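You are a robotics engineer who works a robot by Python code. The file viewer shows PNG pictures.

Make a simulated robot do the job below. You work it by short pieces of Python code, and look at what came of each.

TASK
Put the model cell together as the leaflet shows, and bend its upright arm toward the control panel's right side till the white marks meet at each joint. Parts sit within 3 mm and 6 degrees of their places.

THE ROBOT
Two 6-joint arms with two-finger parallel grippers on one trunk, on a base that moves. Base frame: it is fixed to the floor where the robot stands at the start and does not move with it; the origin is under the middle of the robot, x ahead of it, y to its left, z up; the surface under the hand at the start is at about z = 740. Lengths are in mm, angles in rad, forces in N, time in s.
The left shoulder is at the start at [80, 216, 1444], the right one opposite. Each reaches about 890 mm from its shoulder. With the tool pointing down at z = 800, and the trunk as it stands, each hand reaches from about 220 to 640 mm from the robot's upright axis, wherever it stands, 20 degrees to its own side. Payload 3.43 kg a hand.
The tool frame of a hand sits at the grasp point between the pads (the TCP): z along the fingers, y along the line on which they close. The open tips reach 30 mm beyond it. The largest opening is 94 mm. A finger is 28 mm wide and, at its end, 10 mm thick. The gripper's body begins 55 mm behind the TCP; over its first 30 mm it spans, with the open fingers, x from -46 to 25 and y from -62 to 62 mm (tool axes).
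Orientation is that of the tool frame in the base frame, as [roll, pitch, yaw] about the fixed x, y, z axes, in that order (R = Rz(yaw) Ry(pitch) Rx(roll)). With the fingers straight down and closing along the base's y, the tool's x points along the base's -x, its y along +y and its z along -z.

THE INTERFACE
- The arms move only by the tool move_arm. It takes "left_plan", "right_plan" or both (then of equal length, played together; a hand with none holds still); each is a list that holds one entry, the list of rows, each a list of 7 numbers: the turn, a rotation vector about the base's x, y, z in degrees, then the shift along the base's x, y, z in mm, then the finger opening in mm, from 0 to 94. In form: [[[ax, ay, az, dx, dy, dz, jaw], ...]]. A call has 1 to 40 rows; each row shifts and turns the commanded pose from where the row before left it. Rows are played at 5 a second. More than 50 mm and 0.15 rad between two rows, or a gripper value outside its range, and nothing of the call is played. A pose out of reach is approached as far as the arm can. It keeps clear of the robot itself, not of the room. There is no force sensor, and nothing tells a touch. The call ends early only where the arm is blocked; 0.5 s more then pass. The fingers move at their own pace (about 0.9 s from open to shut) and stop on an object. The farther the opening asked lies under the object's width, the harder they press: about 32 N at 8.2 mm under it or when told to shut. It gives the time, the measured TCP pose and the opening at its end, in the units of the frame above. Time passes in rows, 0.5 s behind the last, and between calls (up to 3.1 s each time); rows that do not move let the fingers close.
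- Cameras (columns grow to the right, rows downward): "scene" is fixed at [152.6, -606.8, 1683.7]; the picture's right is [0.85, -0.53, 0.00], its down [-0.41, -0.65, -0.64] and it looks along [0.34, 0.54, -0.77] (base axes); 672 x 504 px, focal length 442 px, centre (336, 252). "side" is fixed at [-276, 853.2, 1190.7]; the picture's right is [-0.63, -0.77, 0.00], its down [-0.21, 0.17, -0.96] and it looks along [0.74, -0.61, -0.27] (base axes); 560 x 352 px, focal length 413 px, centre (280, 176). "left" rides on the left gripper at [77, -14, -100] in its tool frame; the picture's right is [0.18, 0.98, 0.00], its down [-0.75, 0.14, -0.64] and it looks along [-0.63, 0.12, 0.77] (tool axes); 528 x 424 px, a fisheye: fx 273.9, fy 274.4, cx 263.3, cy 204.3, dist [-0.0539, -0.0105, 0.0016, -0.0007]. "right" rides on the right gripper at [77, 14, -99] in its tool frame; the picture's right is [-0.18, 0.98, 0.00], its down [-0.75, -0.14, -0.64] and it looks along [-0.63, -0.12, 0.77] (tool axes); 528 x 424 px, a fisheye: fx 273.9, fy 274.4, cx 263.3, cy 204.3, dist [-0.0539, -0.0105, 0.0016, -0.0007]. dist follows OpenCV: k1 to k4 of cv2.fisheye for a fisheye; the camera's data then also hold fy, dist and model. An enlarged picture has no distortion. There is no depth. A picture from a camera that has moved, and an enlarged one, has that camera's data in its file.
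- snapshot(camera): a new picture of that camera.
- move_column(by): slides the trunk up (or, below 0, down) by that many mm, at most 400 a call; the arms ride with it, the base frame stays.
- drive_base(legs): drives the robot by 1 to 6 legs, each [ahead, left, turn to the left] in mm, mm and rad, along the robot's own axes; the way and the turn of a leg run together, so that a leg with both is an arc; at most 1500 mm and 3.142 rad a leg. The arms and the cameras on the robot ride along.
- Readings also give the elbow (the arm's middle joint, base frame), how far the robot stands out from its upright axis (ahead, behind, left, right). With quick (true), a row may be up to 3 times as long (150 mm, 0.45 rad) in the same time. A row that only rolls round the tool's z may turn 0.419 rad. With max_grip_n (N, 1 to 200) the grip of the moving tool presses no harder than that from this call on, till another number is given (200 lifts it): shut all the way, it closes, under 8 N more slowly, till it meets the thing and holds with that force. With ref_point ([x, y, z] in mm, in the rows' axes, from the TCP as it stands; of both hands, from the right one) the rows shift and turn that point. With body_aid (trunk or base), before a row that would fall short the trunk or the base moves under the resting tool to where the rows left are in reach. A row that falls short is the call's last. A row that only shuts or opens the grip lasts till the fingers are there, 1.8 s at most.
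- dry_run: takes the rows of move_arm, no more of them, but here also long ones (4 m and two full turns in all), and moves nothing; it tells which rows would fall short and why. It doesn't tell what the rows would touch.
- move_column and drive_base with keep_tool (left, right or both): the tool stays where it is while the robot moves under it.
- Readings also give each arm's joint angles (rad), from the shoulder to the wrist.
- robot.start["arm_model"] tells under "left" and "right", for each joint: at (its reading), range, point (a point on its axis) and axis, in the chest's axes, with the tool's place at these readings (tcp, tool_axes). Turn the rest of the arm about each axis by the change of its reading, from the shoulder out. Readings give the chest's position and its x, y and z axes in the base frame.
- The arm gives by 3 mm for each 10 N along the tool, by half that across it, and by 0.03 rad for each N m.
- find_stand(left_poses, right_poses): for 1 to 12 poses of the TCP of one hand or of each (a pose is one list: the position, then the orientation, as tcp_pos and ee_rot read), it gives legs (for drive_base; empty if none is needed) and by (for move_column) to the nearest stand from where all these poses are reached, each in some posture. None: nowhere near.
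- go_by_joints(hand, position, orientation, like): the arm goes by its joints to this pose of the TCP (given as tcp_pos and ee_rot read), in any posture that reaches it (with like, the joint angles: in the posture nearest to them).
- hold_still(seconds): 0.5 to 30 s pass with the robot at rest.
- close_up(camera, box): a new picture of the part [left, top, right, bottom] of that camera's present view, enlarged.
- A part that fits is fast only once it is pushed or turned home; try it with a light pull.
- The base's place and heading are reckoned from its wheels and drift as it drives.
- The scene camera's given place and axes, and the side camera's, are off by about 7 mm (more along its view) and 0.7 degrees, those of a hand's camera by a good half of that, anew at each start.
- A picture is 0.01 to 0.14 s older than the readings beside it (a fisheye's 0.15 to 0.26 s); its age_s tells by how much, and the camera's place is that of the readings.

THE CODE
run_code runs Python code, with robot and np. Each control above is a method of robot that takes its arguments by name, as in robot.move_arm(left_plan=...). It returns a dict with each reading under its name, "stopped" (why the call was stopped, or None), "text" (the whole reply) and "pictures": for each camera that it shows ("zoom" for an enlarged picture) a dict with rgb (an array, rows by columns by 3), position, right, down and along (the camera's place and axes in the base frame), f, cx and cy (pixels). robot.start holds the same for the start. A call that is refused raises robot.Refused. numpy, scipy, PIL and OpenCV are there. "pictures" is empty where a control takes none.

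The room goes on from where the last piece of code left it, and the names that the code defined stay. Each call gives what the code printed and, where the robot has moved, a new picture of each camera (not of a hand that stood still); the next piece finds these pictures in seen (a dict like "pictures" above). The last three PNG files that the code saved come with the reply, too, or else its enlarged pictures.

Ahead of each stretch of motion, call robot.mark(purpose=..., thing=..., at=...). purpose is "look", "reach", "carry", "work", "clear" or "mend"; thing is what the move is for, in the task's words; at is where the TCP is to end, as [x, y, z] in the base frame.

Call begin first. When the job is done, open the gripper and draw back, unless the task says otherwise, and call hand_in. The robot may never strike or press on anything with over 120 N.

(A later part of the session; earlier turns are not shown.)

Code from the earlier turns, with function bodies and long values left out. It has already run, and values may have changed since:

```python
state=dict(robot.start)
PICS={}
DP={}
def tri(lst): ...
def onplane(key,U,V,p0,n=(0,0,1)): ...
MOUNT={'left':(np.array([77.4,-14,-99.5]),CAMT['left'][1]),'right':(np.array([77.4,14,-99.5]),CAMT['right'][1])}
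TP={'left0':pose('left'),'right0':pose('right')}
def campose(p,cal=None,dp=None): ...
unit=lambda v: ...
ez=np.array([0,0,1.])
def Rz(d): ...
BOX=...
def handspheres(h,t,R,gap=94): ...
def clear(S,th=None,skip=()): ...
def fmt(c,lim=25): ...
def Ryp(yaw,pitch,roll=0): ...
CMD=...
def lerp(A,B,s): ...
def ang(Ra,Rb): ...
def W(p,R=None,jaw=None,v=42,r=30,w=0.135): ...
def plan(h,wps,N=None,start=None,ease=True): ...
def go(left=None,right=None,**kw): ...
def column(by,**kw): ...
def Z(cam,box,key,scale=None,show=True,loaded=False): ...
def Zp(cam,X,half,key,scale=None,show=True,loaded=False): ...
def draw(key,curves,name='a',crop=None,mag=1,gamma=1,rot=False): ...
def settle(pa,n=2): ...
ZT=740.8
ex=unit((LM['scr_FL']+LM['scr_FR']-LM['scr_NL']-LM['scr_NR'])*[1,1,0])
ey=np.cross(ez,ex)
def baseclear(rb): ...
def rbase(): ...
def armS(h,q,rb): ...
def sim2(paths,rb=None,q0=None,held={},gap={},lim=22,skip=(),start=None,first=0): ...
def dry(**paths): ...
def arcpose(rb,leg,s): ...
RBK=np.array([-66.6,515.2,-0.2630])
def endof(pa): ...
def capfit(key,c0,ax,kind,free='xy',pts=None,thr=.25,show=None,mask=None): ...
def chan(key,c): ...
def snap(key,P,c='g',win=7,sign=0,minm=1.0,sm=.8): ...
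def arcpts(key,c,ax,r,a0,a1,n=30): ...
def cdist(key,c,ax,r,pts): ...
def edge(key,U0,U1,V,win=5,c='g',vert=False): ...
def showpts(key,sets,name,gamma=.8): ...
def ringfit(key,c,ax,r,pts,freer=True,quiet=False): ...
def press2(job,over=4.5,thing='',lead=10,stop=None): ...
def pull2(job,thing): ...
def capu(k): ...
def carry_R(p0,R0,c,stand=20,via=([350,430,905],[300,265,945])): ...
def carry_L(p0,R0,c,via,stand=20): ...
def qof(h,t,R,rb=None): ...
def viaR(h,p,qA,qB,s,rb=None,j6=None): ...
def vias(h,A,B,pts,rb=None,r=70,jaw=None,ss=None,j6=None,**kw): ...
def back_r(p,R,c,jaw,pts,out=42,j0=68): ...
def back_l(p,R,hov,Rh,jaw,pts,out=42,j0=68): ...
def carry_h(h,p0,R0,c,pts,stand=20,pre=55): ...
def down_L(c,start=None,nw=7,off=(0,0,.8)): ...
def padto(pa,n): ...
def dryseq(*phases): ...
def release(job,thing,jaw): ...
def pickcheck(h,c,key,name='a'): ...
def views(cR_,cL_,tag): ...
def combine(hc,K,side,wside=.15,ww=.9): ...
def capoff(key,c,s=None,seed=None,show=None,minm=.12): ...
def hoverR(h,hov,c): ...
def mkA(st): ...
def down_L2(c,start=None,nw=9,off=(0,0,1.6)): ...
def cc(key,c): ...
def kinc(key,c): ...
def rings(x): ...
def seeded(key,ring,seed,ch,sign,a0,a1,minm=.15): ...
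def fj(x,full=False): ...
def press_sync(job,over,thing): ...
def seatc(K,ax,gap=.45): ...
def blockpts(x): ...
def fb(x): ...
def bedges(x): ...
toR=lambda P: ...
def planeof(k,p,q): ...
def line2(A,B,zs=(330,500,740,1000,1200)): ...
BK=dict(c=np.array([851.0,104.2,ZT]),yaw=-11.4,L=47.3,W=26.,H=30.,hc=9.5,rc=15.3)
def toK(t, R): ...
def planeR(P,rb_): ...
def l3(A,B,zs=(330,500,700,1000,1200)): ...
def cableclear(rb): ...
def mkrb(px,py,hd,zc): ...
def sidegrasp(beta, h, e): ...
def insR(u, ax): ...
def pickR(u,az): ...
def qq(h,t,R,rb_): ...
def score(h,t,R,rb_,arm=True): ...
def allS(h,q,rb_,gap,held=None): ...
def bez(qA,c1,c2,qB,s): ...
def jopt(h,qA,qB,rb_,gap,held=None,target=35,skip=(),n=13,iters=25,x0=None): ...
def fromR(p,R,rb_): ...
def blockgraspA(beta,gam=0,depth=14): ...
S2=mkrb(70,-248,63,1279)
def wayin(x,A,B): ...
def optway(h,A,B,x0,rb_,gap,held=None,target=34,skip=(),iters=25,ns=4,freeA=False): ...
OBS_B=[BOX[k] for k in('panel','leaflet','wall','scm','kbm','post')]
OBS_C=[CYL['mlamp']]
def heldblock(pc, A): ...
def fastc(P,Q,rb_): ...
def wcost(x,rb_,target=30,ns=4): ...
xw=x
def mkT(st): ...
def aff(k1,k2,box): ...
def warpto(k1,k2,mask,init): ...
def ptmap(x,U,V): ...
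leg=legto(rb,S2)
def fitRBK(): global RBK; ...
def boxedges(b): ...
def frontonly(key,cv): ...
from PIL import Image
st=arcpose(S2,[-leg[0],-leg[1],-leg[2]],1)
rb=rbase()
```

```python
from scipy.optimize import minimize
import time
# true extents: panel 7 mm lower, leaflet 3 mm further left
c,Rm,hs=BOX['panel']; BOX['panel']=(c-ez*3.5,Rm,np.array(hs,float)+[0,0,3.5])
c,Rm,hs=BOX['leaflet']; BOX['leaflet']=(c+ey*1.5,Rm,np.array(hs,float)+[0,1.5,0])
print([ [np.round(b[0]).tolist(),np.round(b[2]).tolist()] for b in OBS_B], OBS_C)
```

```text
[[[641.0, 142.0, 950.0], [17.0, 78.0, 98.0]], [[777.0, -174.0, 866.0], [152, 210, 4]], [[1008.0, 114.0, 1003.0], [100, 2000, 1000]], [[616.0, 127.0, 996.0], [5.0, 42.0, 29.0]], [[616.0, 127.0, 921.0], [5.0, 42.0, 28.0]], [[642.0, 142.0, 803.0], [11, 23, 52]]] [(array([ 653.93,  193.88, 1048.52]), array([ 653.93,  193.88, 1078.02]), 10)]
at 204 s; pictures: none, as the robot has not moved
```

```python
OBS_B[0]=BOX['panel']; OBS_B[1]=BOX['leaflet']
rbL=(rb[0],rb[1],rb[2],rb[3]-20)
tg,Rg=blockgraspA(10.5); Bp=(tg+[-8,0,38],blockgraspA(11.5)[1])
t0=time.time(); print(wcost(xw,rbL))
res=minimize(wcost,xw,args=(rbL,),method='L-BFGS-B',options=dict(maxiter=25,eps=1e-3,maxfun=900)); print(res.fun,time.time()-t0)
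xw2=res.x; print(xw2.reshape(-1,5)*[100,100,100,50,50])
K=wayin(xw2,None,Bp)[1:]
for i in range(len(K)-1):
    for s in np.arange(4)/4:
        d,q=fastc(*lerp(K[i],K[i+1],s),rbL); print(i,s,np.round(d),np.round(q,2))
```

```text
13.199228881748647
8.86571380951285 35.19044876098633
[[ 642.96  -62.5   956.65   60.75   47.71]
 [ 699.28    8.37  984.91   55.52   49.59]
 [ 778.08  100.93 1010.83   50.97   54.39]
 [ 823.58  137.64  931.95    7.33   94.5 ]]
0 0.0 [ 86. 100. 243. 112. 109. 158. 232.] [ 0.73 -0.02  0.    2.44  0.46 -1.79 -0.45]
0 0.25 [ 68.  90. 226.  97.  96. 147. 212.] [ 0.68  0.04  0.    2.4   0.41 -1.79 -0.4 ]
0 0.5 [ 52.  80. 210.  86.  86. 139. 193.] [ 0.63  0.11  0.    2.35  0.37 -1.8  -0.35]
0 0.75 [ 44.  70. 194.  81.  82. 134. 175.] [ 0.59  0.17  0.    2.3   0.33 -1.8  -0.31]
1 0.0 [ 40.  60. 178.  77.  82. 133. 158.] [ 0.55  0.24  0.    2.24  0.29 -1.81 -0.27]
1 0.25 [ 30.  46. 156.  71.  89. 133. 138.] [ 0.52  0.32  0.    2.14  0.25 -1.81 -0.24]
1 0.5 [ 30.  34. 133.  69. 102. 138. 122.] [ 0.49  0.4   0.    2.04  0.21 -1.8  -0.22]
1 0.75 [ 39.  29. 111.  78. 117. 150. 105.] [ 0.46  0.49  0.    1.93  0.17 -1.79 -0.19]
2 0.0 [ 47.  35.  89.  86. 124. 164.  94.] [ 0.44  0.57  0.    1.81  0.14 -1.77 -0.17]
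2 0.25 [ 30.  31.  81.  71. 114. 157.  92.] [ 0.41  0.66  0.    1.63  0.06 -1.84  0.01]
2 0.5 [ 31.  33.  73.  69. 109. 152.  93.] [ 0.4   0.76  0.    1.4   0.02 -1.88  0.2 ]
2 0.75 [ 26.  31.  49.  66. 112. 152.  76.] [ 0.4   0.9   0.    1.09  0.01 -1.88  0.38]
3 0.0 [ 43.  37.  24.  85. 132. 151.  74.] [ 0.4   1.12  0.    0.58  0.04 -1.77  0.56]
3 0.25 [ 28.  29.  27.  69. 111. 155.  78.] [ 0.4   1.02  0.    0.7  -0.   -1.73  0.63]
3 0.5 [ 20.  22.  30.  59.  96. 131.  91.] [ 0.4   0.95  0.    0.76 -0.05 -1.67  0.71]
3 0.75 [ 18.  19.  32.  55.  86. 104. 105.] [ 0.4   0.88  0.    0.8  -0.1  -1.6   0.8 ]
at 204 s; pictures: none, as the robot has not moved
```

```python
K=wayin(xw2,None,Bp)[1:]
st={h:[CMD[h][0]-ez*20,CMD[h][1],CMD[h][2]] for h in CMD}
def inplan(start):
    return plan('right',[W(*K[0],jaw=50,v=34,r=30),W(*K[1],v=34,r=30),W(*K[2],v=30,r=18),W(*K[3],v=24,w=0.11)],start=start)
pa=inplan(st['right'])
q=sim2({'right':pa},rb=rbL,start=st,lim=45)
pb=plan('right',[W(*Bp,jaw=64,v=16,r=10),W(tg,Rg,v=10)],start=pa[-1])
sim2({'right':pb},rb=rbL,q0=q,start={'left':st['left'],'right':pa[-1]},lim=45)
print(len(pa),len(pb))
```

```text
right: rows 19 ikerr 0.1 jm 0.09 dq 0.19 |j6| 1.77 q [ 0.4   1.12  0.58  0.04 -1.77  0.56] | wall:24(body) panel:26(fore) leaflet:28(finger)
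   arms apart (303, 0)
right: rows 12 ikerr 0.0 jm 0.25 dq 0.08 |j6| 1.33 q [ 0.41  0.92  0.52 -0.14 -1.33  0.9 ] | block:8(finger) table:16(finger) panel:17(fore) leaflet:18(body) lfoot:23(finger) wall:25(body)
   arms apart (303, 0)
19 12
at 204 s; pictures: none, as the robot has not moved
```

```python
robot.mark(purpose='reach',thing='gripper block',at=tg.tolist())
column(-20)
pa=inplan(CMD['right'])
if dry(right=pa):
    go(right=settle(pa,2))
    print(state['right_joint angles'])
    Zp('right',BK['c']+ez*25,45,'r73'); Z('side',[200,40,400,220],'s73'); Z('right',[0,0,528,424],'r73w')
```

```text
left t= 205.1 tcp [ 24.62 301.8  929.9 ] err [0.04 0.44 0.6 ] tool-frame [-0.66  0.3  -0.19] rot [-0.07  0.04 -0.07] gap 49.7 fk [ 0.76 -0.11  1.25] zc 1260.3
right t= 205.1 tcp [628.68 -98.56 940.8 ] err [-1.68  0.34  0.5 ] tool-frame [ 0.18  1.59 -0.78] rot [-0.45  0.49 -0.13] gap 50.6 fk [-0.25 -0.19  1.77] zc 1260.3
every row is in reach
right t= 210.0 tcp [821.79 139.07 933.4 ] err [-1.79  1.43  1.45] tool-frame [ 1.7   1.65 -1.32] rot [ 0.11  0.74 -0.31] gap 50.6 fk [0.18 0.52 2.7 ] zc 1260.2
[0.407, 1.129, 0.0, 0.557, 0.051, -1.759, 0.562]
at 210 s; pictures: scene, right, left, side, r73.png, s73.png, r73w.png
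```

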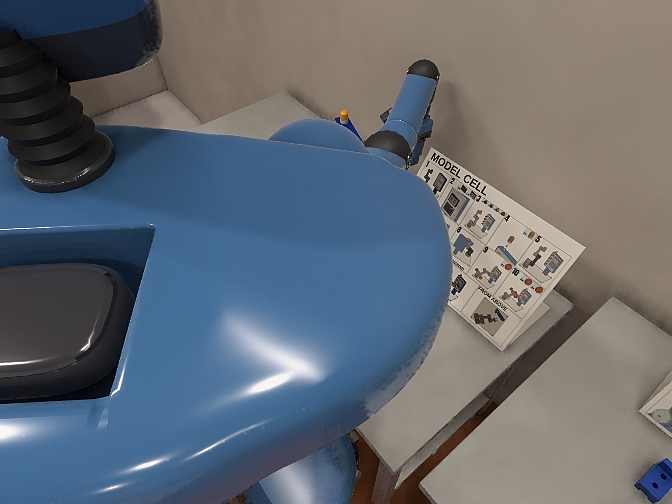

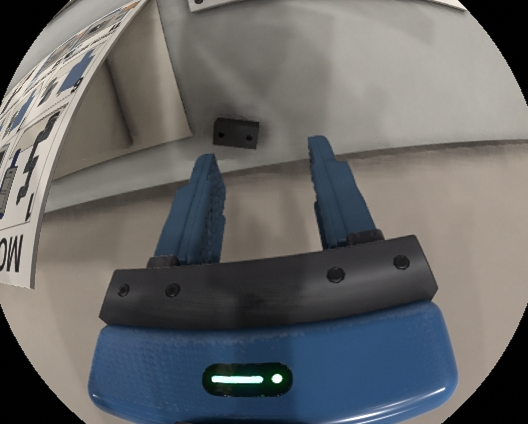

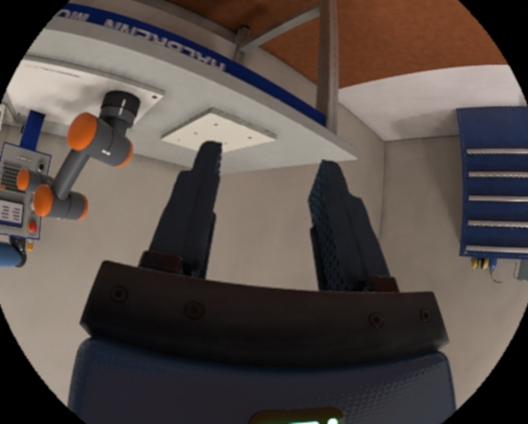

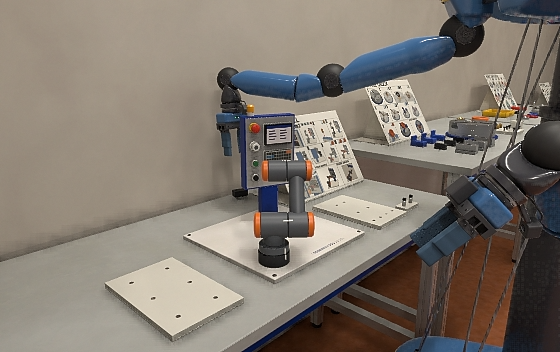

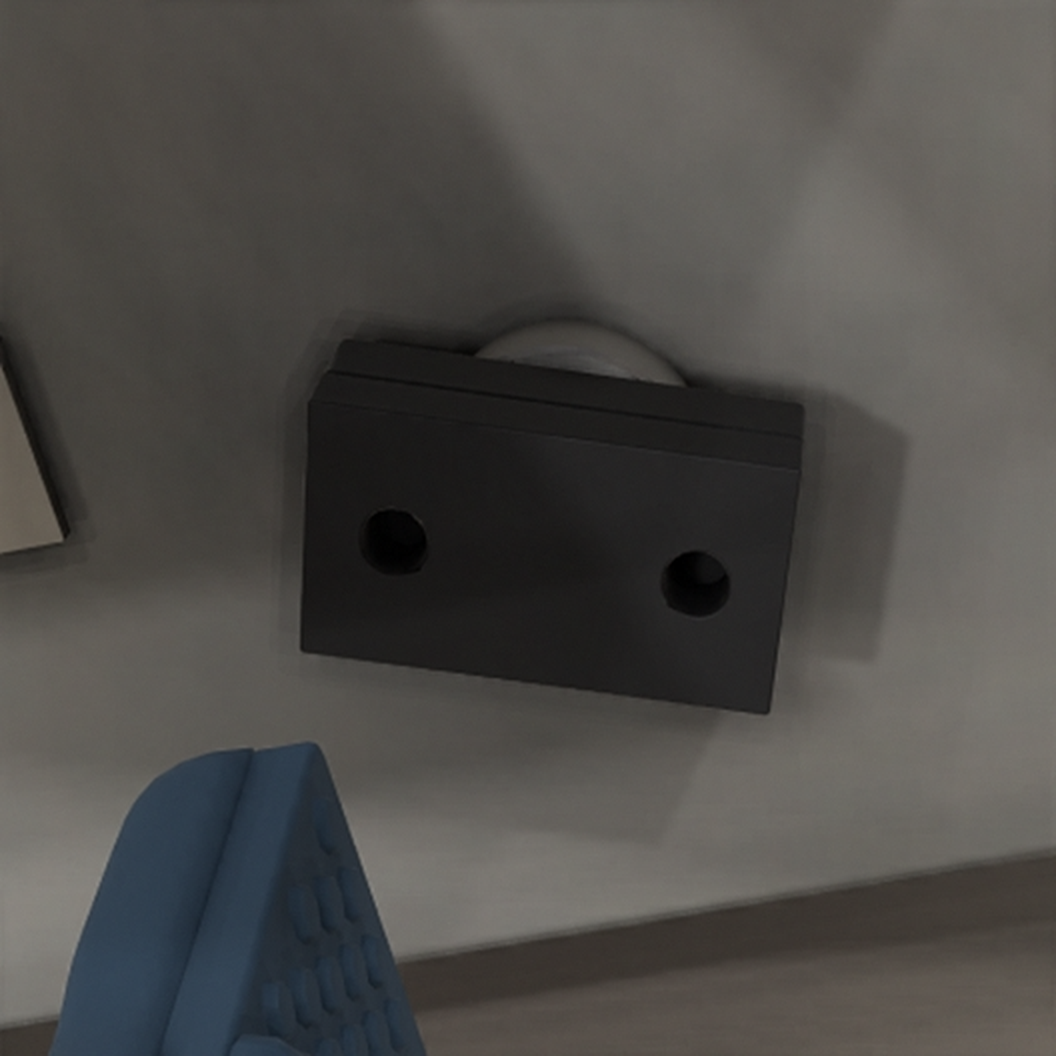

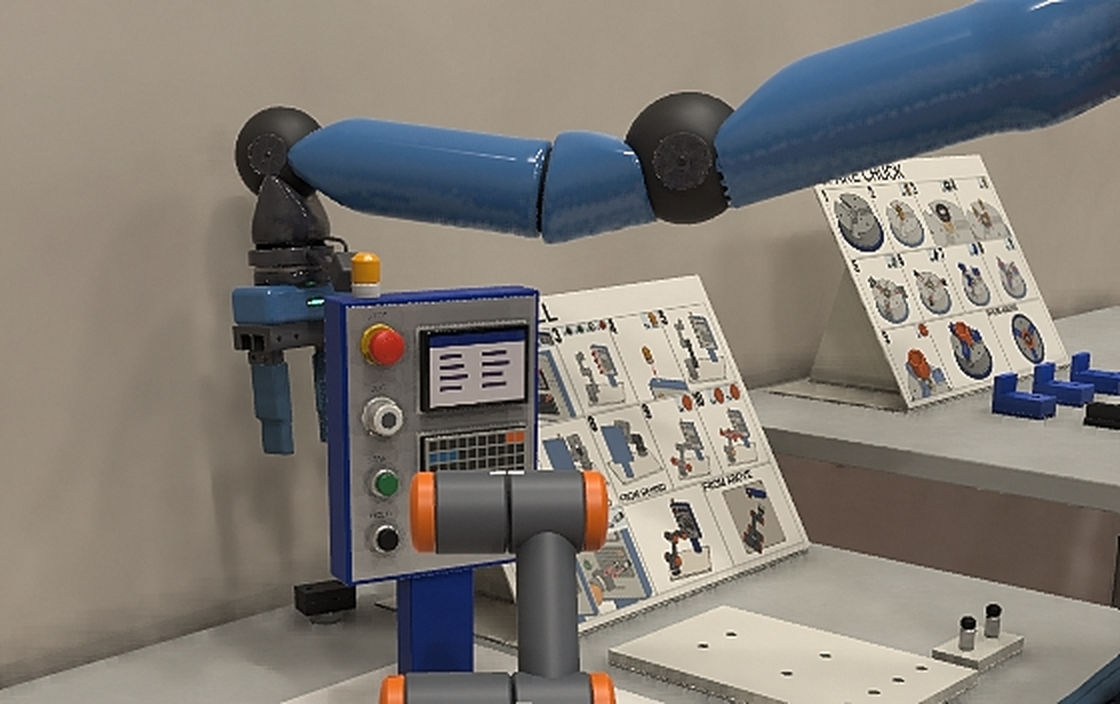

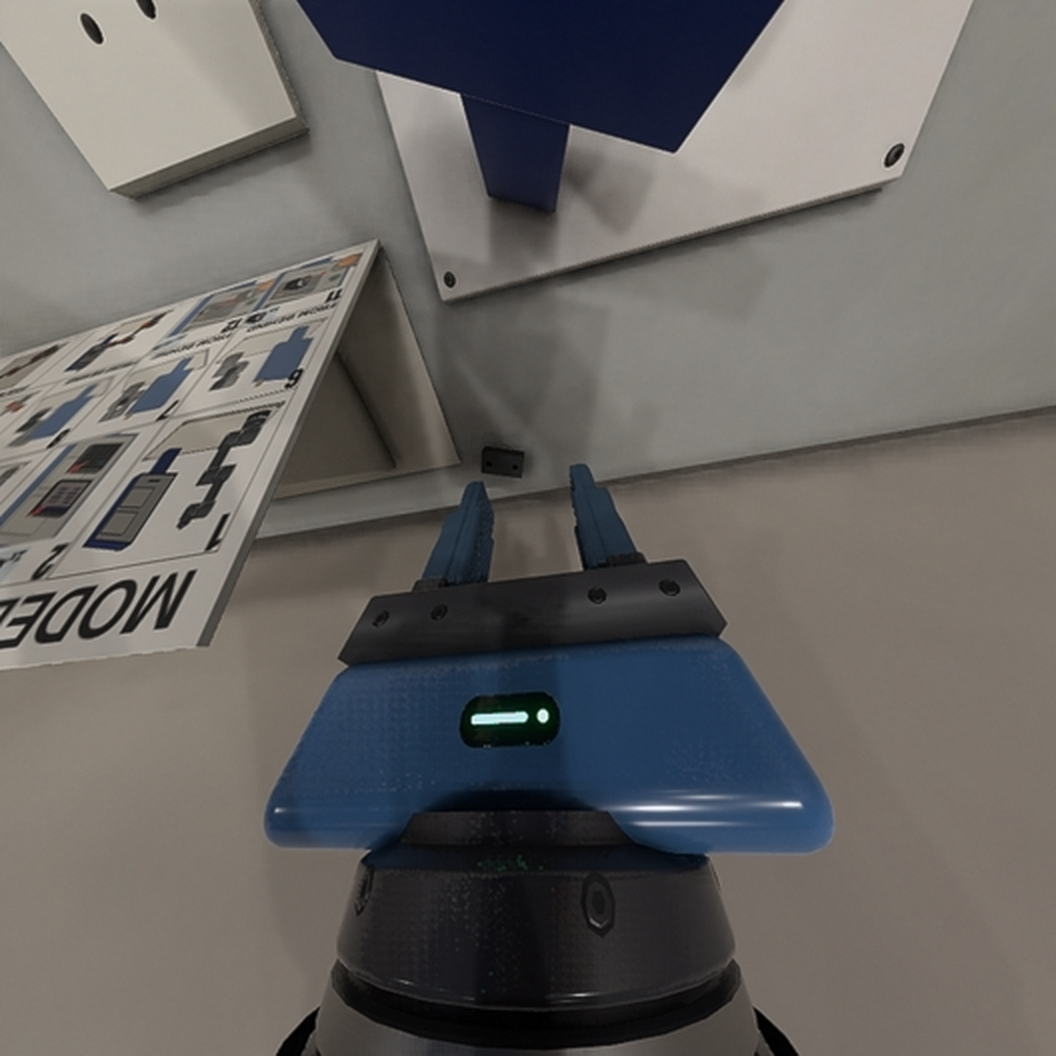

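```python
uv=[(309,402),(801,471),(770,713),(301,651),(394,541),(696,583)]
P=np.array([onplane('r73',u,v,ZT+30) for u,v in uv]); print(P)
print('centre',P[:4].mean(0),P[4:].mean(0),'L',np.linalg.norm(P[0]-P[1]),np.linalg.norm(P[3]-P[2]),'W',np.linalg.norm(P[0]-P[3]),np.linalg.norm(P[1]-P[2]),'holes',np.linalg.norm(P[4]-P[5]))
for a,b in[(0,1),(3,2),(4,5)]: d=P[b]-P[a]; print(np.degrees(np.arctan2(-d[0],d[1])))
draw('r73w',[frontonly('r73w',c) for n in('panel','leaflet','post','plate','lfoot') for c in boxedges(BOX[n])] if False else [],name=None)
```

```text
[[833.74  84.44 770.8 ]
 [843.07 131.   770.8 ]
 [867.91 126.12 770.8 ]
 [858.65  79.42 770.8 ]
 [847.82  90.51 770.8 ]
 [853.76 119.82 770.8 ]]
centre [850.84 105.24 770.8 ] [850.79 105.17 770.8 ] L 47.482385737991365 47.61721153297146 W 25.4109112352656 25.31285464077308 holes 29.907776201772897
-11.332509785317813
-11.214278237599656
-11.447774640183482
at 210 s; pictures: none, as the robot has not moved
```

```python
BK['c']=np.array([850.8,105.2,ZT]); BK['yaw']=-11.3; BK['L']=47.5; BK['W']=25.4
BOX['block']=(BK['c']+ez*15,Rz(BK['yaw']),np.array([12.7,23.8,15.]))
cs=[c for n in('panel','leaflet','post','plate','lfoot') for c in boxedges(BOX[n])]
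draw('r73w',frontonly('r73w',cs),'ov')
```

```text
at 210 s; pictures: ov.png
```

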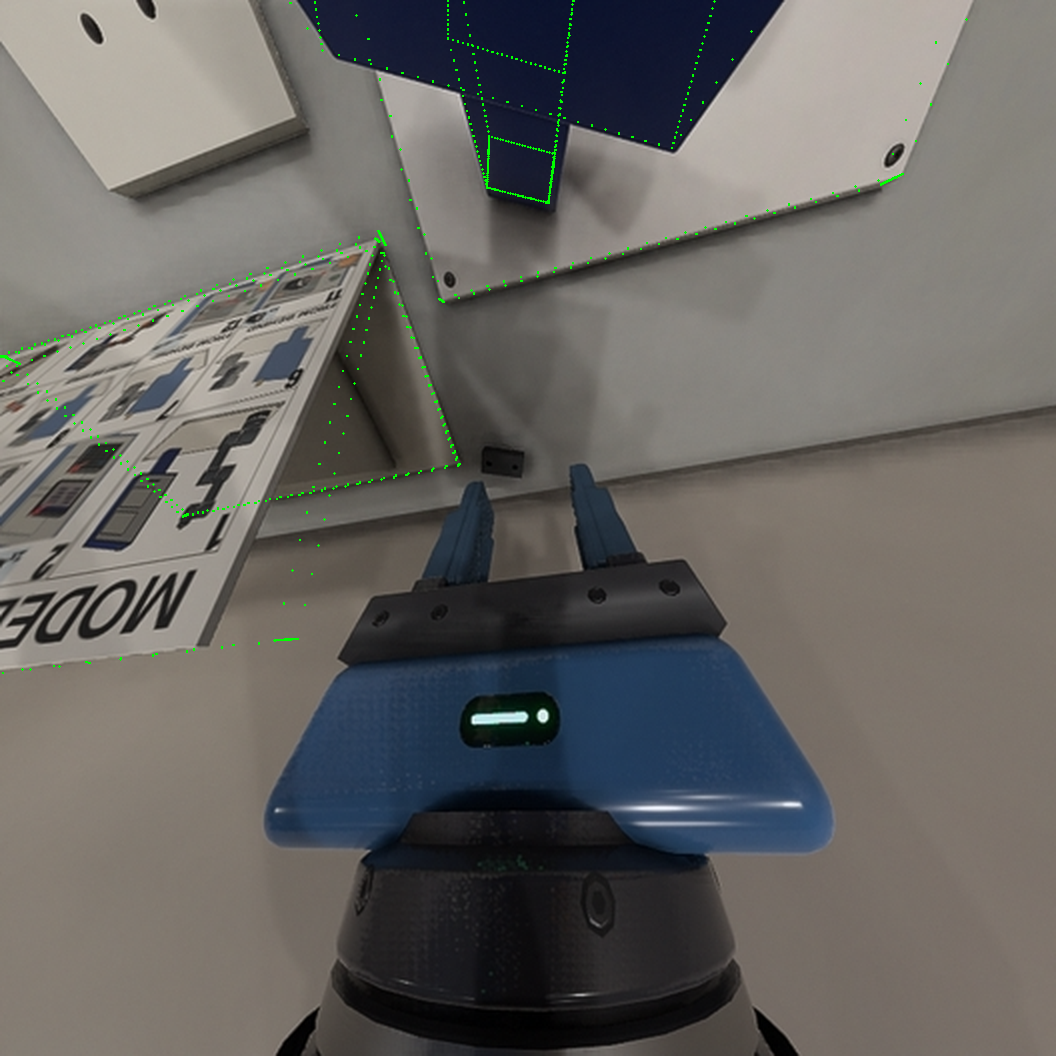

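```python
c,A,hf=BOX['leaflet']; n=A[:,2]*np.sign(A[2,2])
for u,v in[(197,646),(378,240),(100,658),(290,425)]:
    p=onplane('r73w',u,v,c+n*3,n); print(p, A.T@(p-c))
print(hf, onplane('r73w',197,646,988), onplane('r73w',378,240,743))
draw('r71',frontonly('r71',boxedges(BOX['leaflet'])),'ov1'); draw('r71b',frontonly('r71b',boxedges(BOX['leaflet'])),'ov2'); draw('r71c',frontonly('r71c',boxedges(BOX['leaflet'])),'ov3')
```

```text
[833.26  12.02 992.58] [150.63 175.04   3.  ]
[667.64  25.65 750.41] [-140.81  211.51    3.  ]
[840.03 -35.51 992.74] [150.82 127.03   3.  ]
[773.13  13.22 903.88] [ 43.88 184.57   3.  ]
[152.  211.5   4. ] [840.94  -0.16 988.  ] [665.54  22.65 743.  ]
at 210 s; pictures: ov1.png, ov2.png, ov3.png
```

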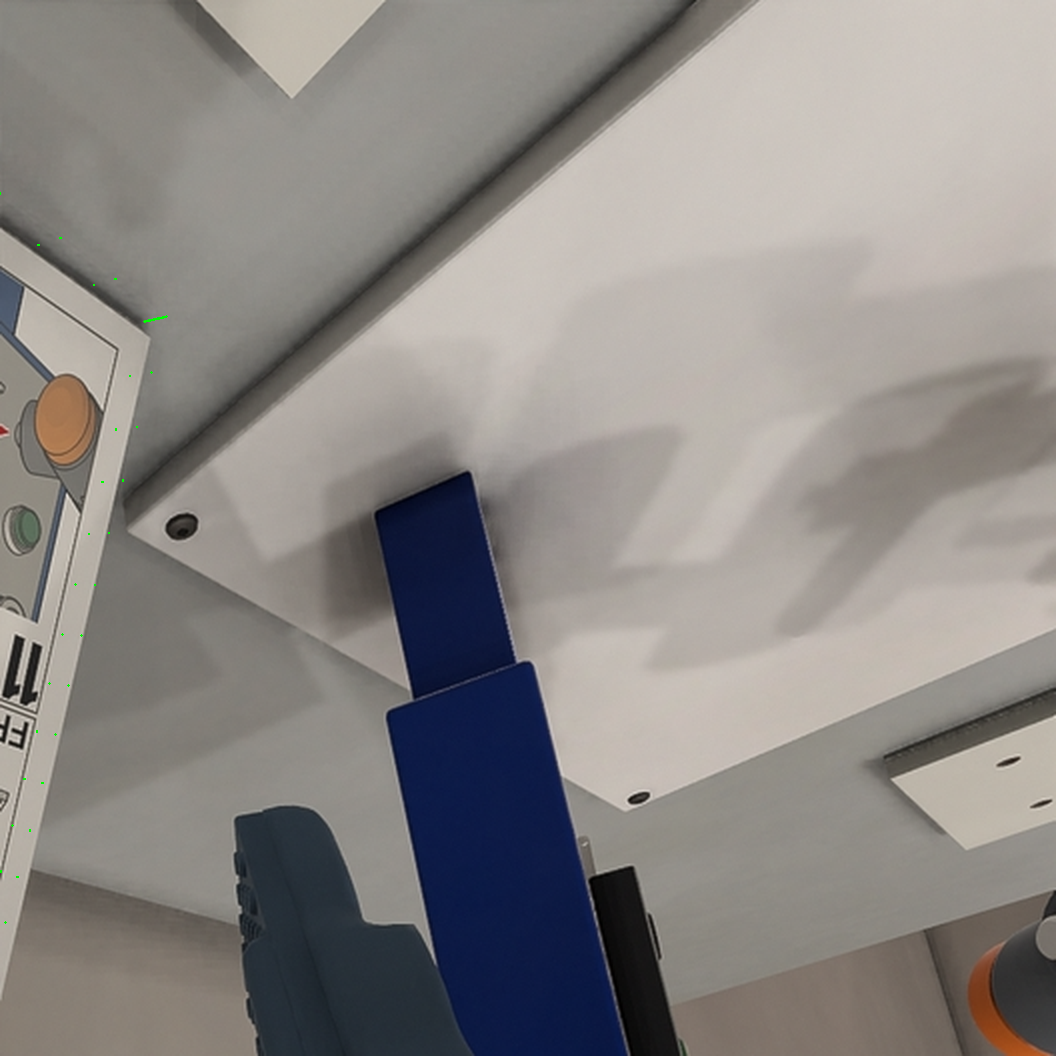

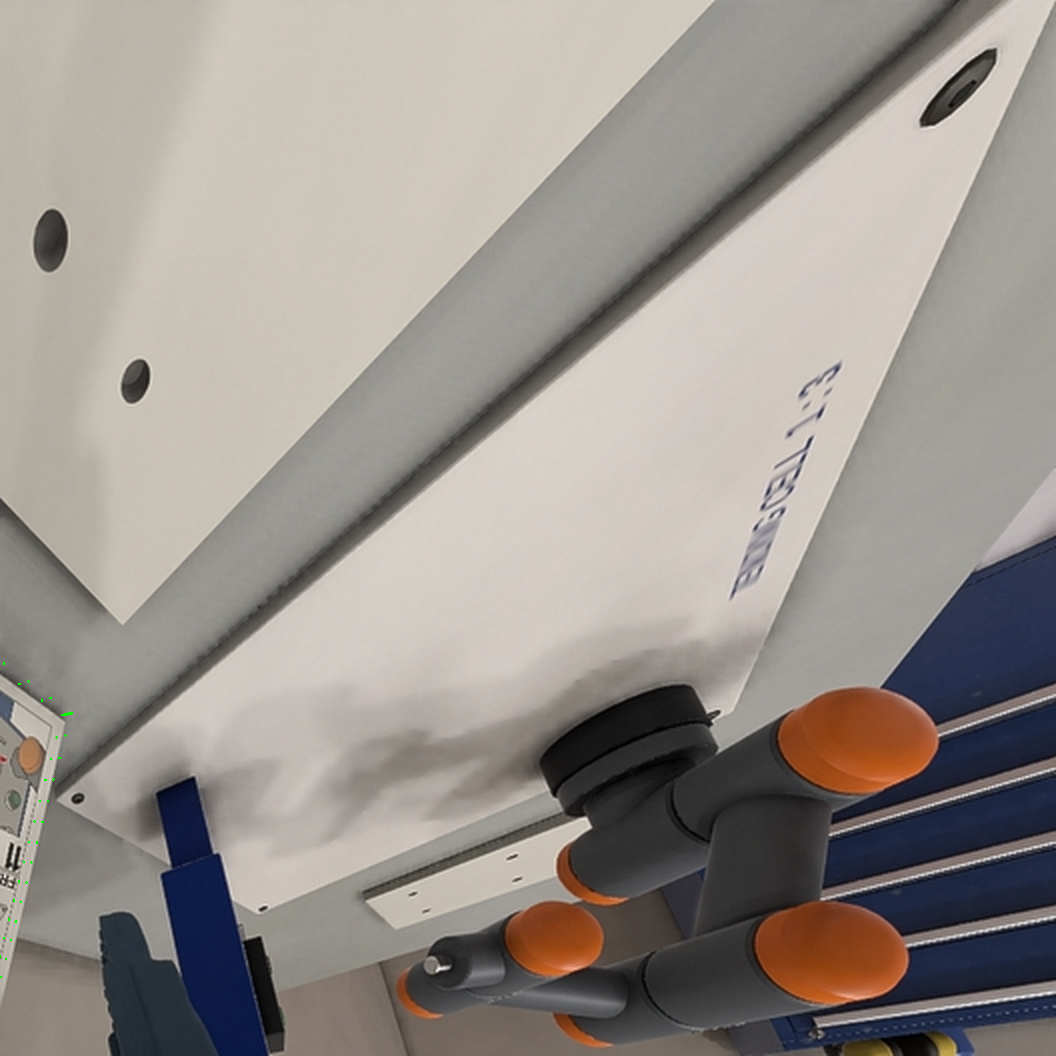

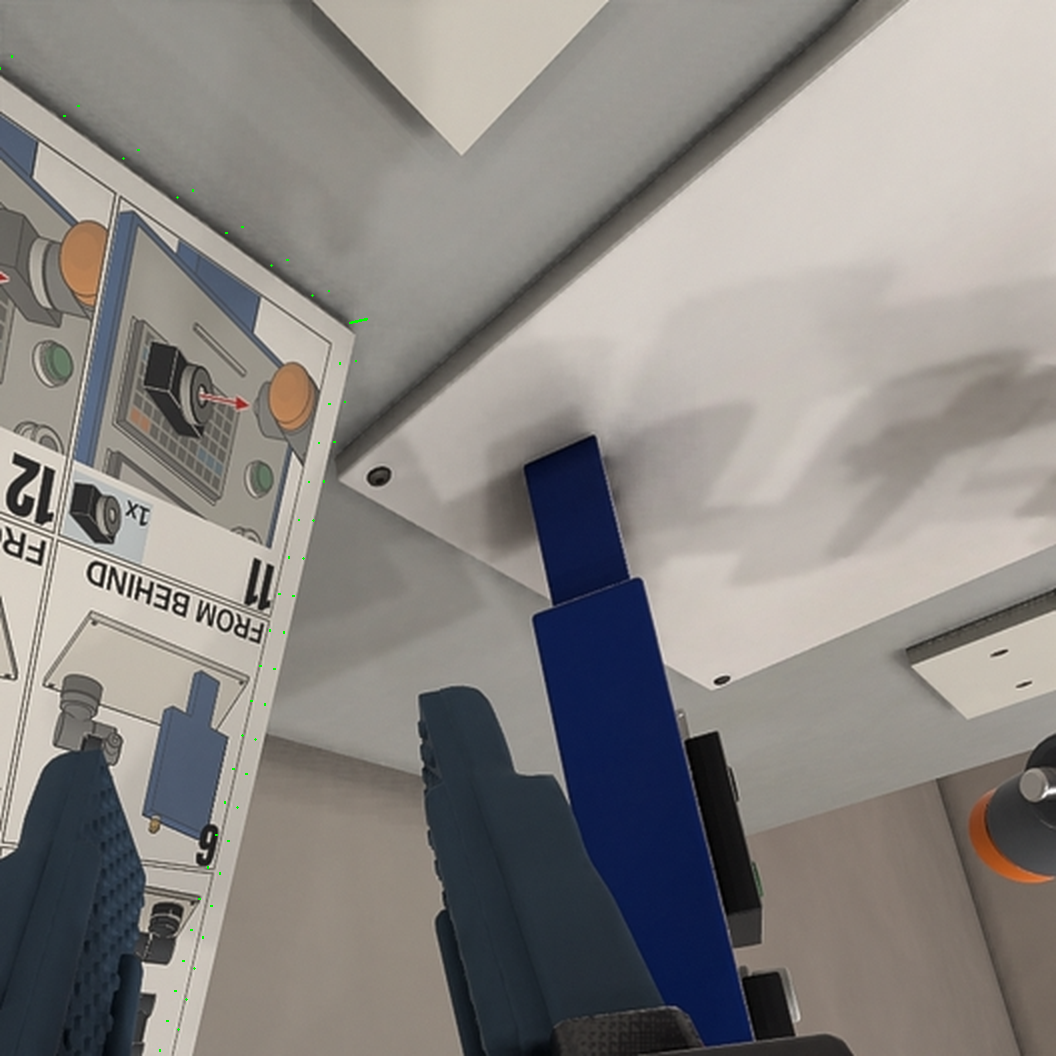

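```python
Z('scene',[380,110,600,360],'c73')
r=robot.snapshot(camera='scene'); a=r['pictures']['scene']['rgb']; b=PICS['c0']['rgb']
Image.fromarray(np.hstack([a[110:370,380:620],b[110:370,380:620]])).resize((1440,780),Image.LANCZOS).save('cmp.png')
draw('c73',boxedges(BOX['leaflet']),'ov1')
```

```text
at 210 s; pictures: c73.png, cmp.png, ov1.png
```

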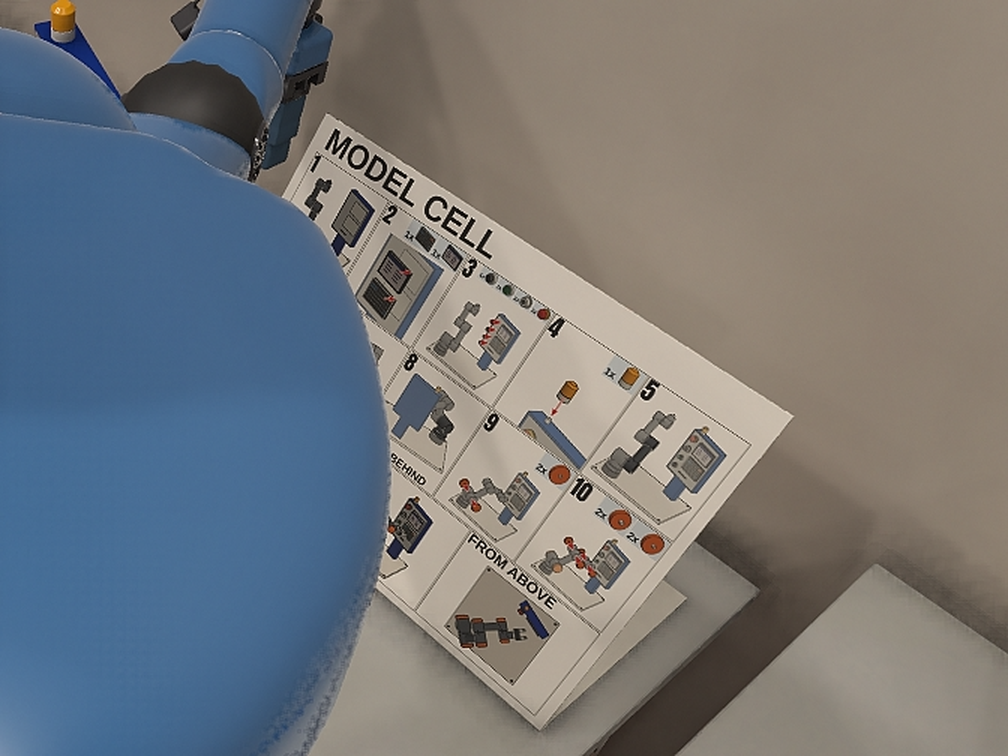

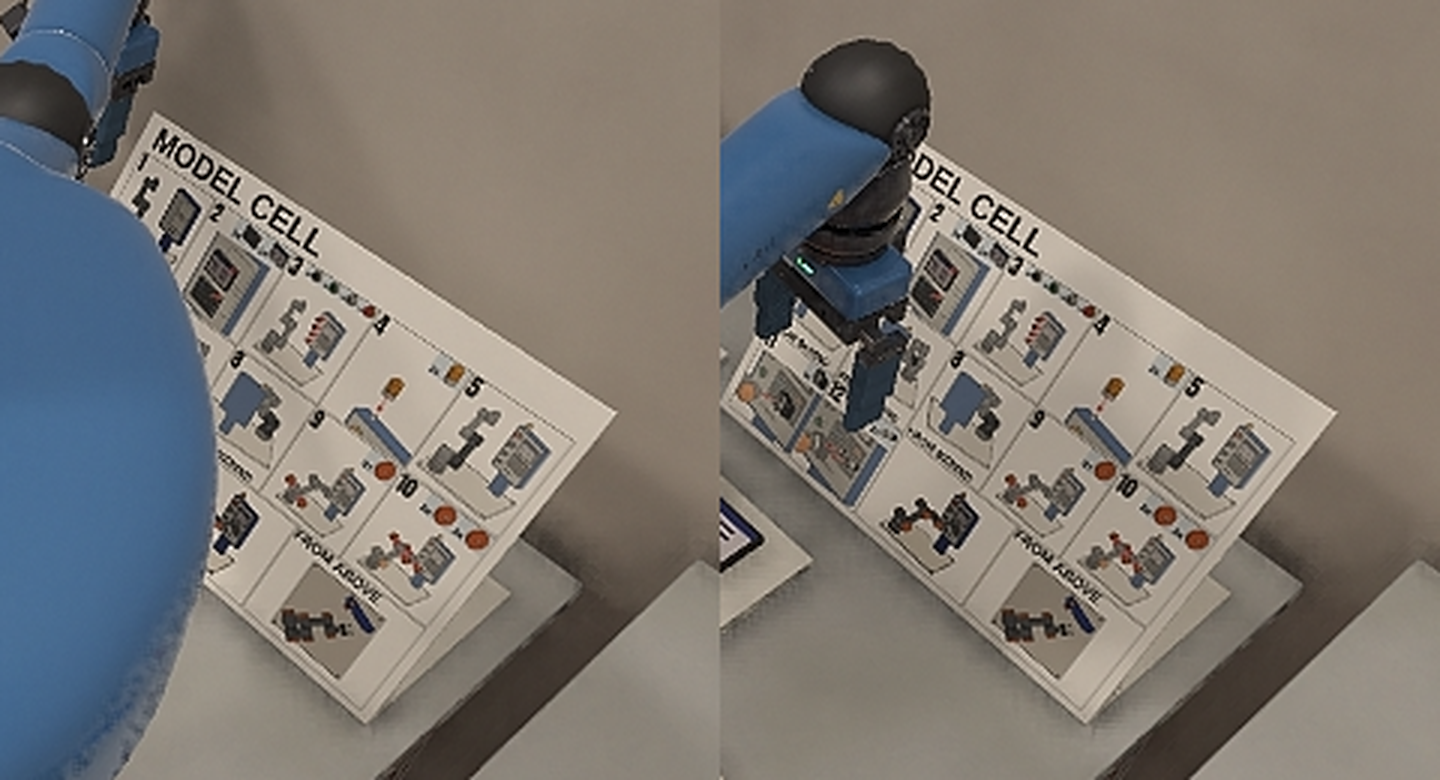

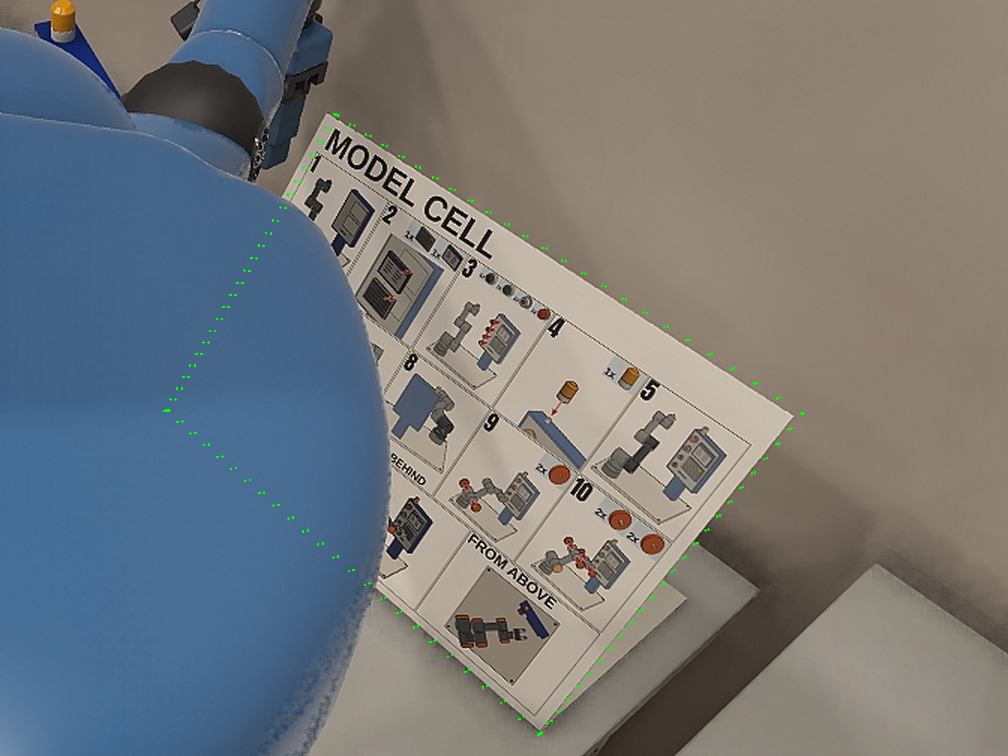

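```python
X,e=tri([('c73',328,114),('r73w',197,646)]); print(X,e)
print(PICS['r73w']['f'],PICS['r73w']['cx'],PICS['r73w']['cy'],campose(PICS['r73w'],None,DP)[0])
```

```text
[ 814.59   41.82 1003.9 ] [0.16 0.16]
123.1 263.8 263.8 [ 750.2   143.76 1042.12]
at 210 s; pictures: none, as the robot has not moved
```

```python
Xb,eb=tri([('r73w',378,240),('r71',150,338)]); print(Xb,eb)
e1=unit(X-Xb); e2=unit(ey-(ey@e1)*e1); e3=np.cross(e1,e2)
Lf=np.linalg.norm(X-Xb); print(Lf,np.degrees(np.arcsin(e1[2])),e3)
BOX['leaflet']=((X+Xb)/2-e2*210-e3*1.5,np.stack([e1,e2,e3],1),np.array([Lf/2+1,211,3.]))
OBS_B[1]=BOX['leaflet']
draw('r73w',frontonly('r73w',boxedges(BOX['leaflet'])),'ov'); draw('c73',boxedges(BOX['leaflet']),'ov1')
rb=rbase()
for be in(8,10,11,12,13,14):
    for gam in (0,2,4):
        t,R=blockgraspA(be,gam); q=qq('right',t,R,rb)
        if q is None: print(be,gam,'none'); continue
        S=np.r_[handspheres('right',t,R,62),armS('right',q,rb)]
        print(be,gam,np.round(q,2),fmt(clear(S,skip=('block',)),45))
K=wayin(xw2,None,Bp)[1:]
for i in range(len(K)-1):
    for s in np.arange(4)/4:
        d,q=fastc(*lerp(K[i],K[i+1],s),rb); print(i,s,np.round(d[:3]))
```

```text
[665.8   23.52 744.81] [0.29 0.29]
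299.3367476371949 59.946274635003896 [-0.86 -0.11  0.5 ]
8 0 [ 0.42  1.01  0.    0.33 -0.11 -1.25  0.89] leaflet:8(fore) table:15(finger) wall:21(body) lfoot:24(finger) panel:27(fore)
8 2 none
8 4 none
10 0 [ 0.41  0.94  0.    0.47 -0.14 -1.3   0.9 ] leaflet:12(fore) table:15(finger) panel:22(fore) lfoot:24(finger) wall:25(body)
10 2 none
10 4 none
11 0 [ 0.4   0.92  0.    0.52 -0.15 -1.32  0.91] leaflet:15(fore) table:16(finger) panel:20(fore) lfoot:25(finger) wall:27(body)
11 2 [ 0.4   0.99  0.    0.37 -0.18 -1.27  0.93] table:14(finger) panel:16(fore) leaflet:20(fore) wall:25(body) lfoot:26(finger)
11 4 none
12 0 [ 0.4   0.9   0.    0.56 -0.17 -1.32  0.91] table:16(finger) leaflet:17(fore) panel:17(fore) lfoot:25(finger) wall:29(body)
12 2 [ 0.39  0.96  0.    0.44 -0.19 -1.29  0.93] panel:14(fore) table:14(finger) leaflet:22(fore) lfoot:26(finger) wall:27(body)
12 4 none
13 0 [ 0.39  0.88  0.    0.59 -0.18 -1.33  0.92] panel:15(fore) table:16(finger) leaflet:19(fore) lfoot:25(finger) wall:31(body)
13 2 [ 0.39  0.93  0.    0.49 -0.21 -1.31  0.94] panel:11(fore) table:14(finger) leaflet:24(fore) lfoot:26(finger) wall:29(body)
13 4 [ 0.38  1.04  0.    0.27 -0.23 -1.23  0.97] panel:9(fore) table:13(finger) lfoot:27(finger) wall:28(body) leaflet:31(fore) scm:44(fore)
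14 0 [ 0.39  0.86  0.    0.62 -0.19 -1.33  0.93] panel:13(fore) table:16(finger) leaflet:22(fore) lfoot:25(finger) wall:33(body)
14 2 [ 0.38  0.91  0.    0.53 -0.22 -1.32  0.94] panel:9(fore) table:15(finger) leaflet:26(fore) lfoot:27(finger) wall:31(body)
14 4 [ 0.37  0.98  0.    0.38 -0.25 -1.27  0.96] panel:6(fore) table:13(finger) lfoot:28(finger) wall:30(body) leaflet:32(fore) scm:42(fore)
0 0.0 [ 86.  90. 243.]
0 0.25 [ 68.  80. 226.]
0 0.5 [ 52.  69. 210.]
0 0.75 [ 44.  58. 194.]
1 0.0 [ 40.  47. 178.]
1 0.25 [ 30.  32. 156.]
1 0.5 [ 30.  20. 133.]
1 0.75 [ 39.  22. 111.]
2 0.0 [47. 29. 89.]
2 0.25 [30. 28. 81.]
2 0.5 [31. 25. 73.]
2 0.75 [26. 27. 49.]
3 0.0 [44. 41. 24.]
3 0.25 [28. 34. 27.]
3 0.5 [20. 29. 30.]
3 0.75 [18. 27. 32.]
at 210 s; pictures: ov.png, ov1.png
```

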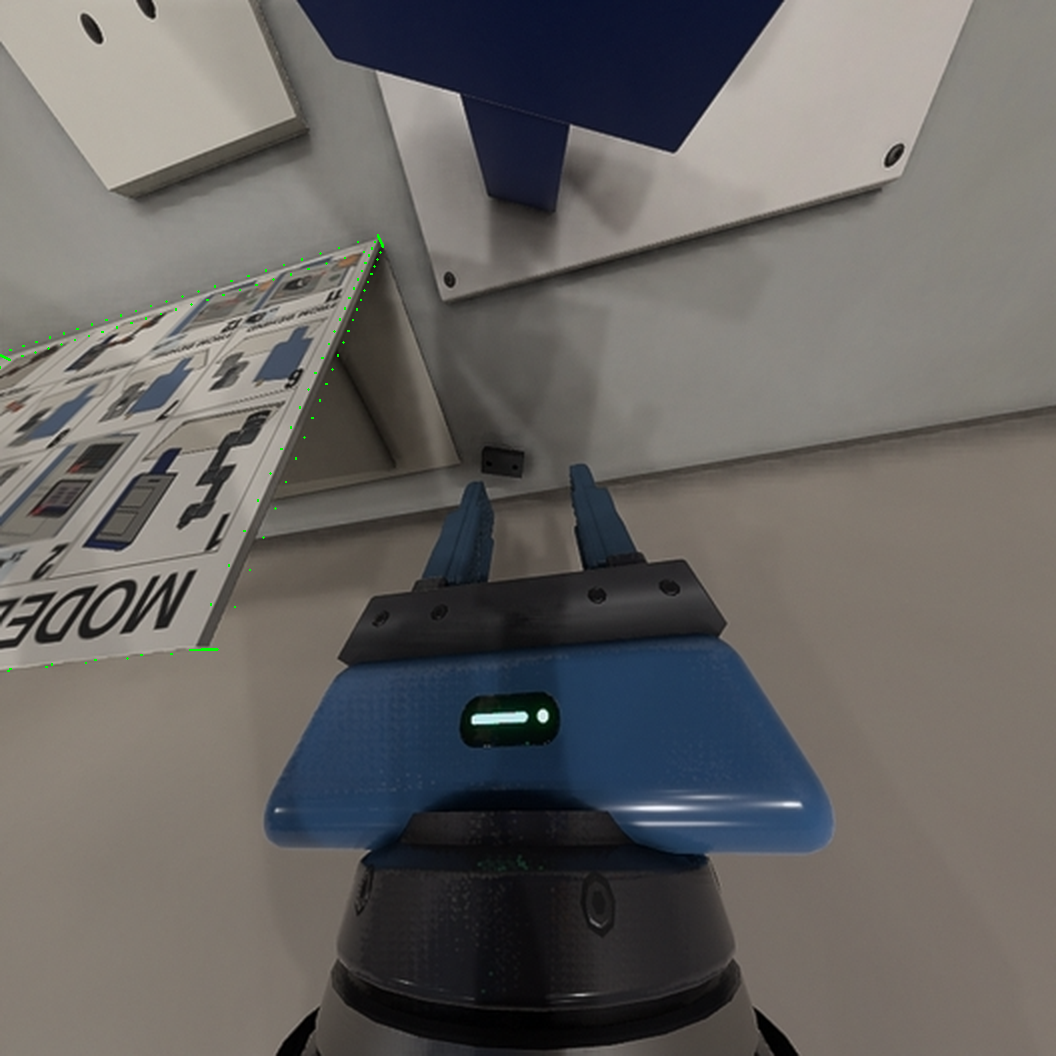

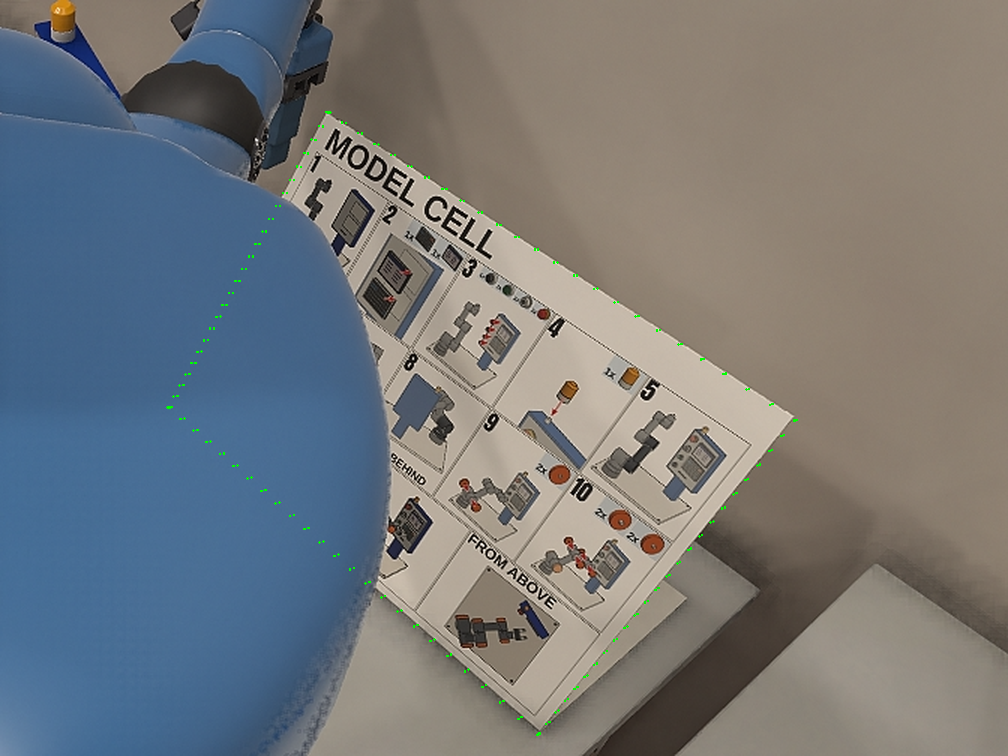

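```python
tg,Rg=blockgraspA(12); Bp=(tg+[-5,0,36],blockgraspA(11.5)[1])
A0=CMD['right'][:2]
def dcost(x):
    K=[A0,(x[:3]*100,Ryp(x[3]*50,x[4]*50)),Bp]; c=0
    for i in range(2):
        c+=(np.sum((K[i][0]-K[i+1][0])**2)+(ang(K[i][1],K[i+1][1])*200)**2)/1e4
        for s in (np.arange(4)+1)/4:
            d,q=fastc(*lerp(K[i],K[i+1],s),rb)
            if d is None: c+=20; continue
            c+=np.sum(np.maximum(0,30-d)**2)/100+max(0,.4-q[3])**2*100
    return c
x0=np.r_[(A0[0]+Bp[0])/200,-2/50,86/50]; res=minimize(dcost,x0,method='L-BFGS-B',options=dict(maxiter=25,eps=1e-3)); xm=res.x; print(dcost(x0),res.fun,xm*[100,100,100,50,50])
Mp=(xm[:3]*100,Ryp(xm[3]*50,xm[4]*50))
pb=plan('right',[W(*Mp,jaw=64,v=20,r=25),W(*Bp,v=16,r=10),W(tg,Rg,v=9)])
sim2({'right':pb},lim=45)
for P,Q,j in pb: print(P,np.round(fastc(P,Q,rb)[0][:3]))
```

```text
8.914018772659286 5.106542972794188 [817.24 118.45 863.67   2.63  95.33]
right: rows 12 ikerr 0.0 jm 0.26 dq 0.08 |j6| 1.32 q [ 0.4   0.9   0.56 -0.17 -1.32  0.91] | block:8(finger) table:16(finger) panel:17(fore) leaflet:17(fore) lfoot:24(finger) wall:25(body)
   arms apart (303, 0)
[822.57 134.57 921.04] [41. 38. 25.]
[820.84 129.36 902.49] [36. 33. 26.]
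[819.19 124.14 883.9 ] [32. 30. 28.]
[820.18 118.95 865.89] [29. 28. 30.]
[824.29 114.88 852.25] [26. 28. 32.]
[831.29 110.92 839.49] [22. 27. 32.]
[836.7  108.04 830.07] [18. 27. 32.]
[839.71 106.71 821.98] [17. 27. 32.]
[841.3  106.42 813.42] [17. 24. 31.]
[842.5  106.42 804.79] [17. 21. 30.]
[843.7  106.42 796.15] [17. 19. 29.]
[844.68 106.42 789.06] [17. 17. 29.]
at 210 s; pictures: none, as the robot has not moved
```

```python
robot.mark(purpose='reach',thing='gripper block',at=tg.tolist())
if dry(right=pb):
    go(right=settle(pb,3))
    print(state['right_joint angles'])
    Zp('right',BK['c']+ez*25,85,'r74'); Z('side',[200,80,360,230],'s74'); Z('scene',[330,80,490,200],'c74')
```

```text
every row is in reach
right t= 213.4 tcp [843.8  106.21 790.8 ] err [-0.88 -0.21  1.74] tool-frame [ 0.44 -0.38 -1.88] rot [ 0.4   0.94 -0.19] gap 64.6 fk [-1.19  1.19  2.41] zc 1260.2
[0.401, 0.904, 0.0, 0.553, -0.15, -1.335, 0.908]
at 213 s; pictures: scene, right, side, r74.png, s74.png, c74.png
```

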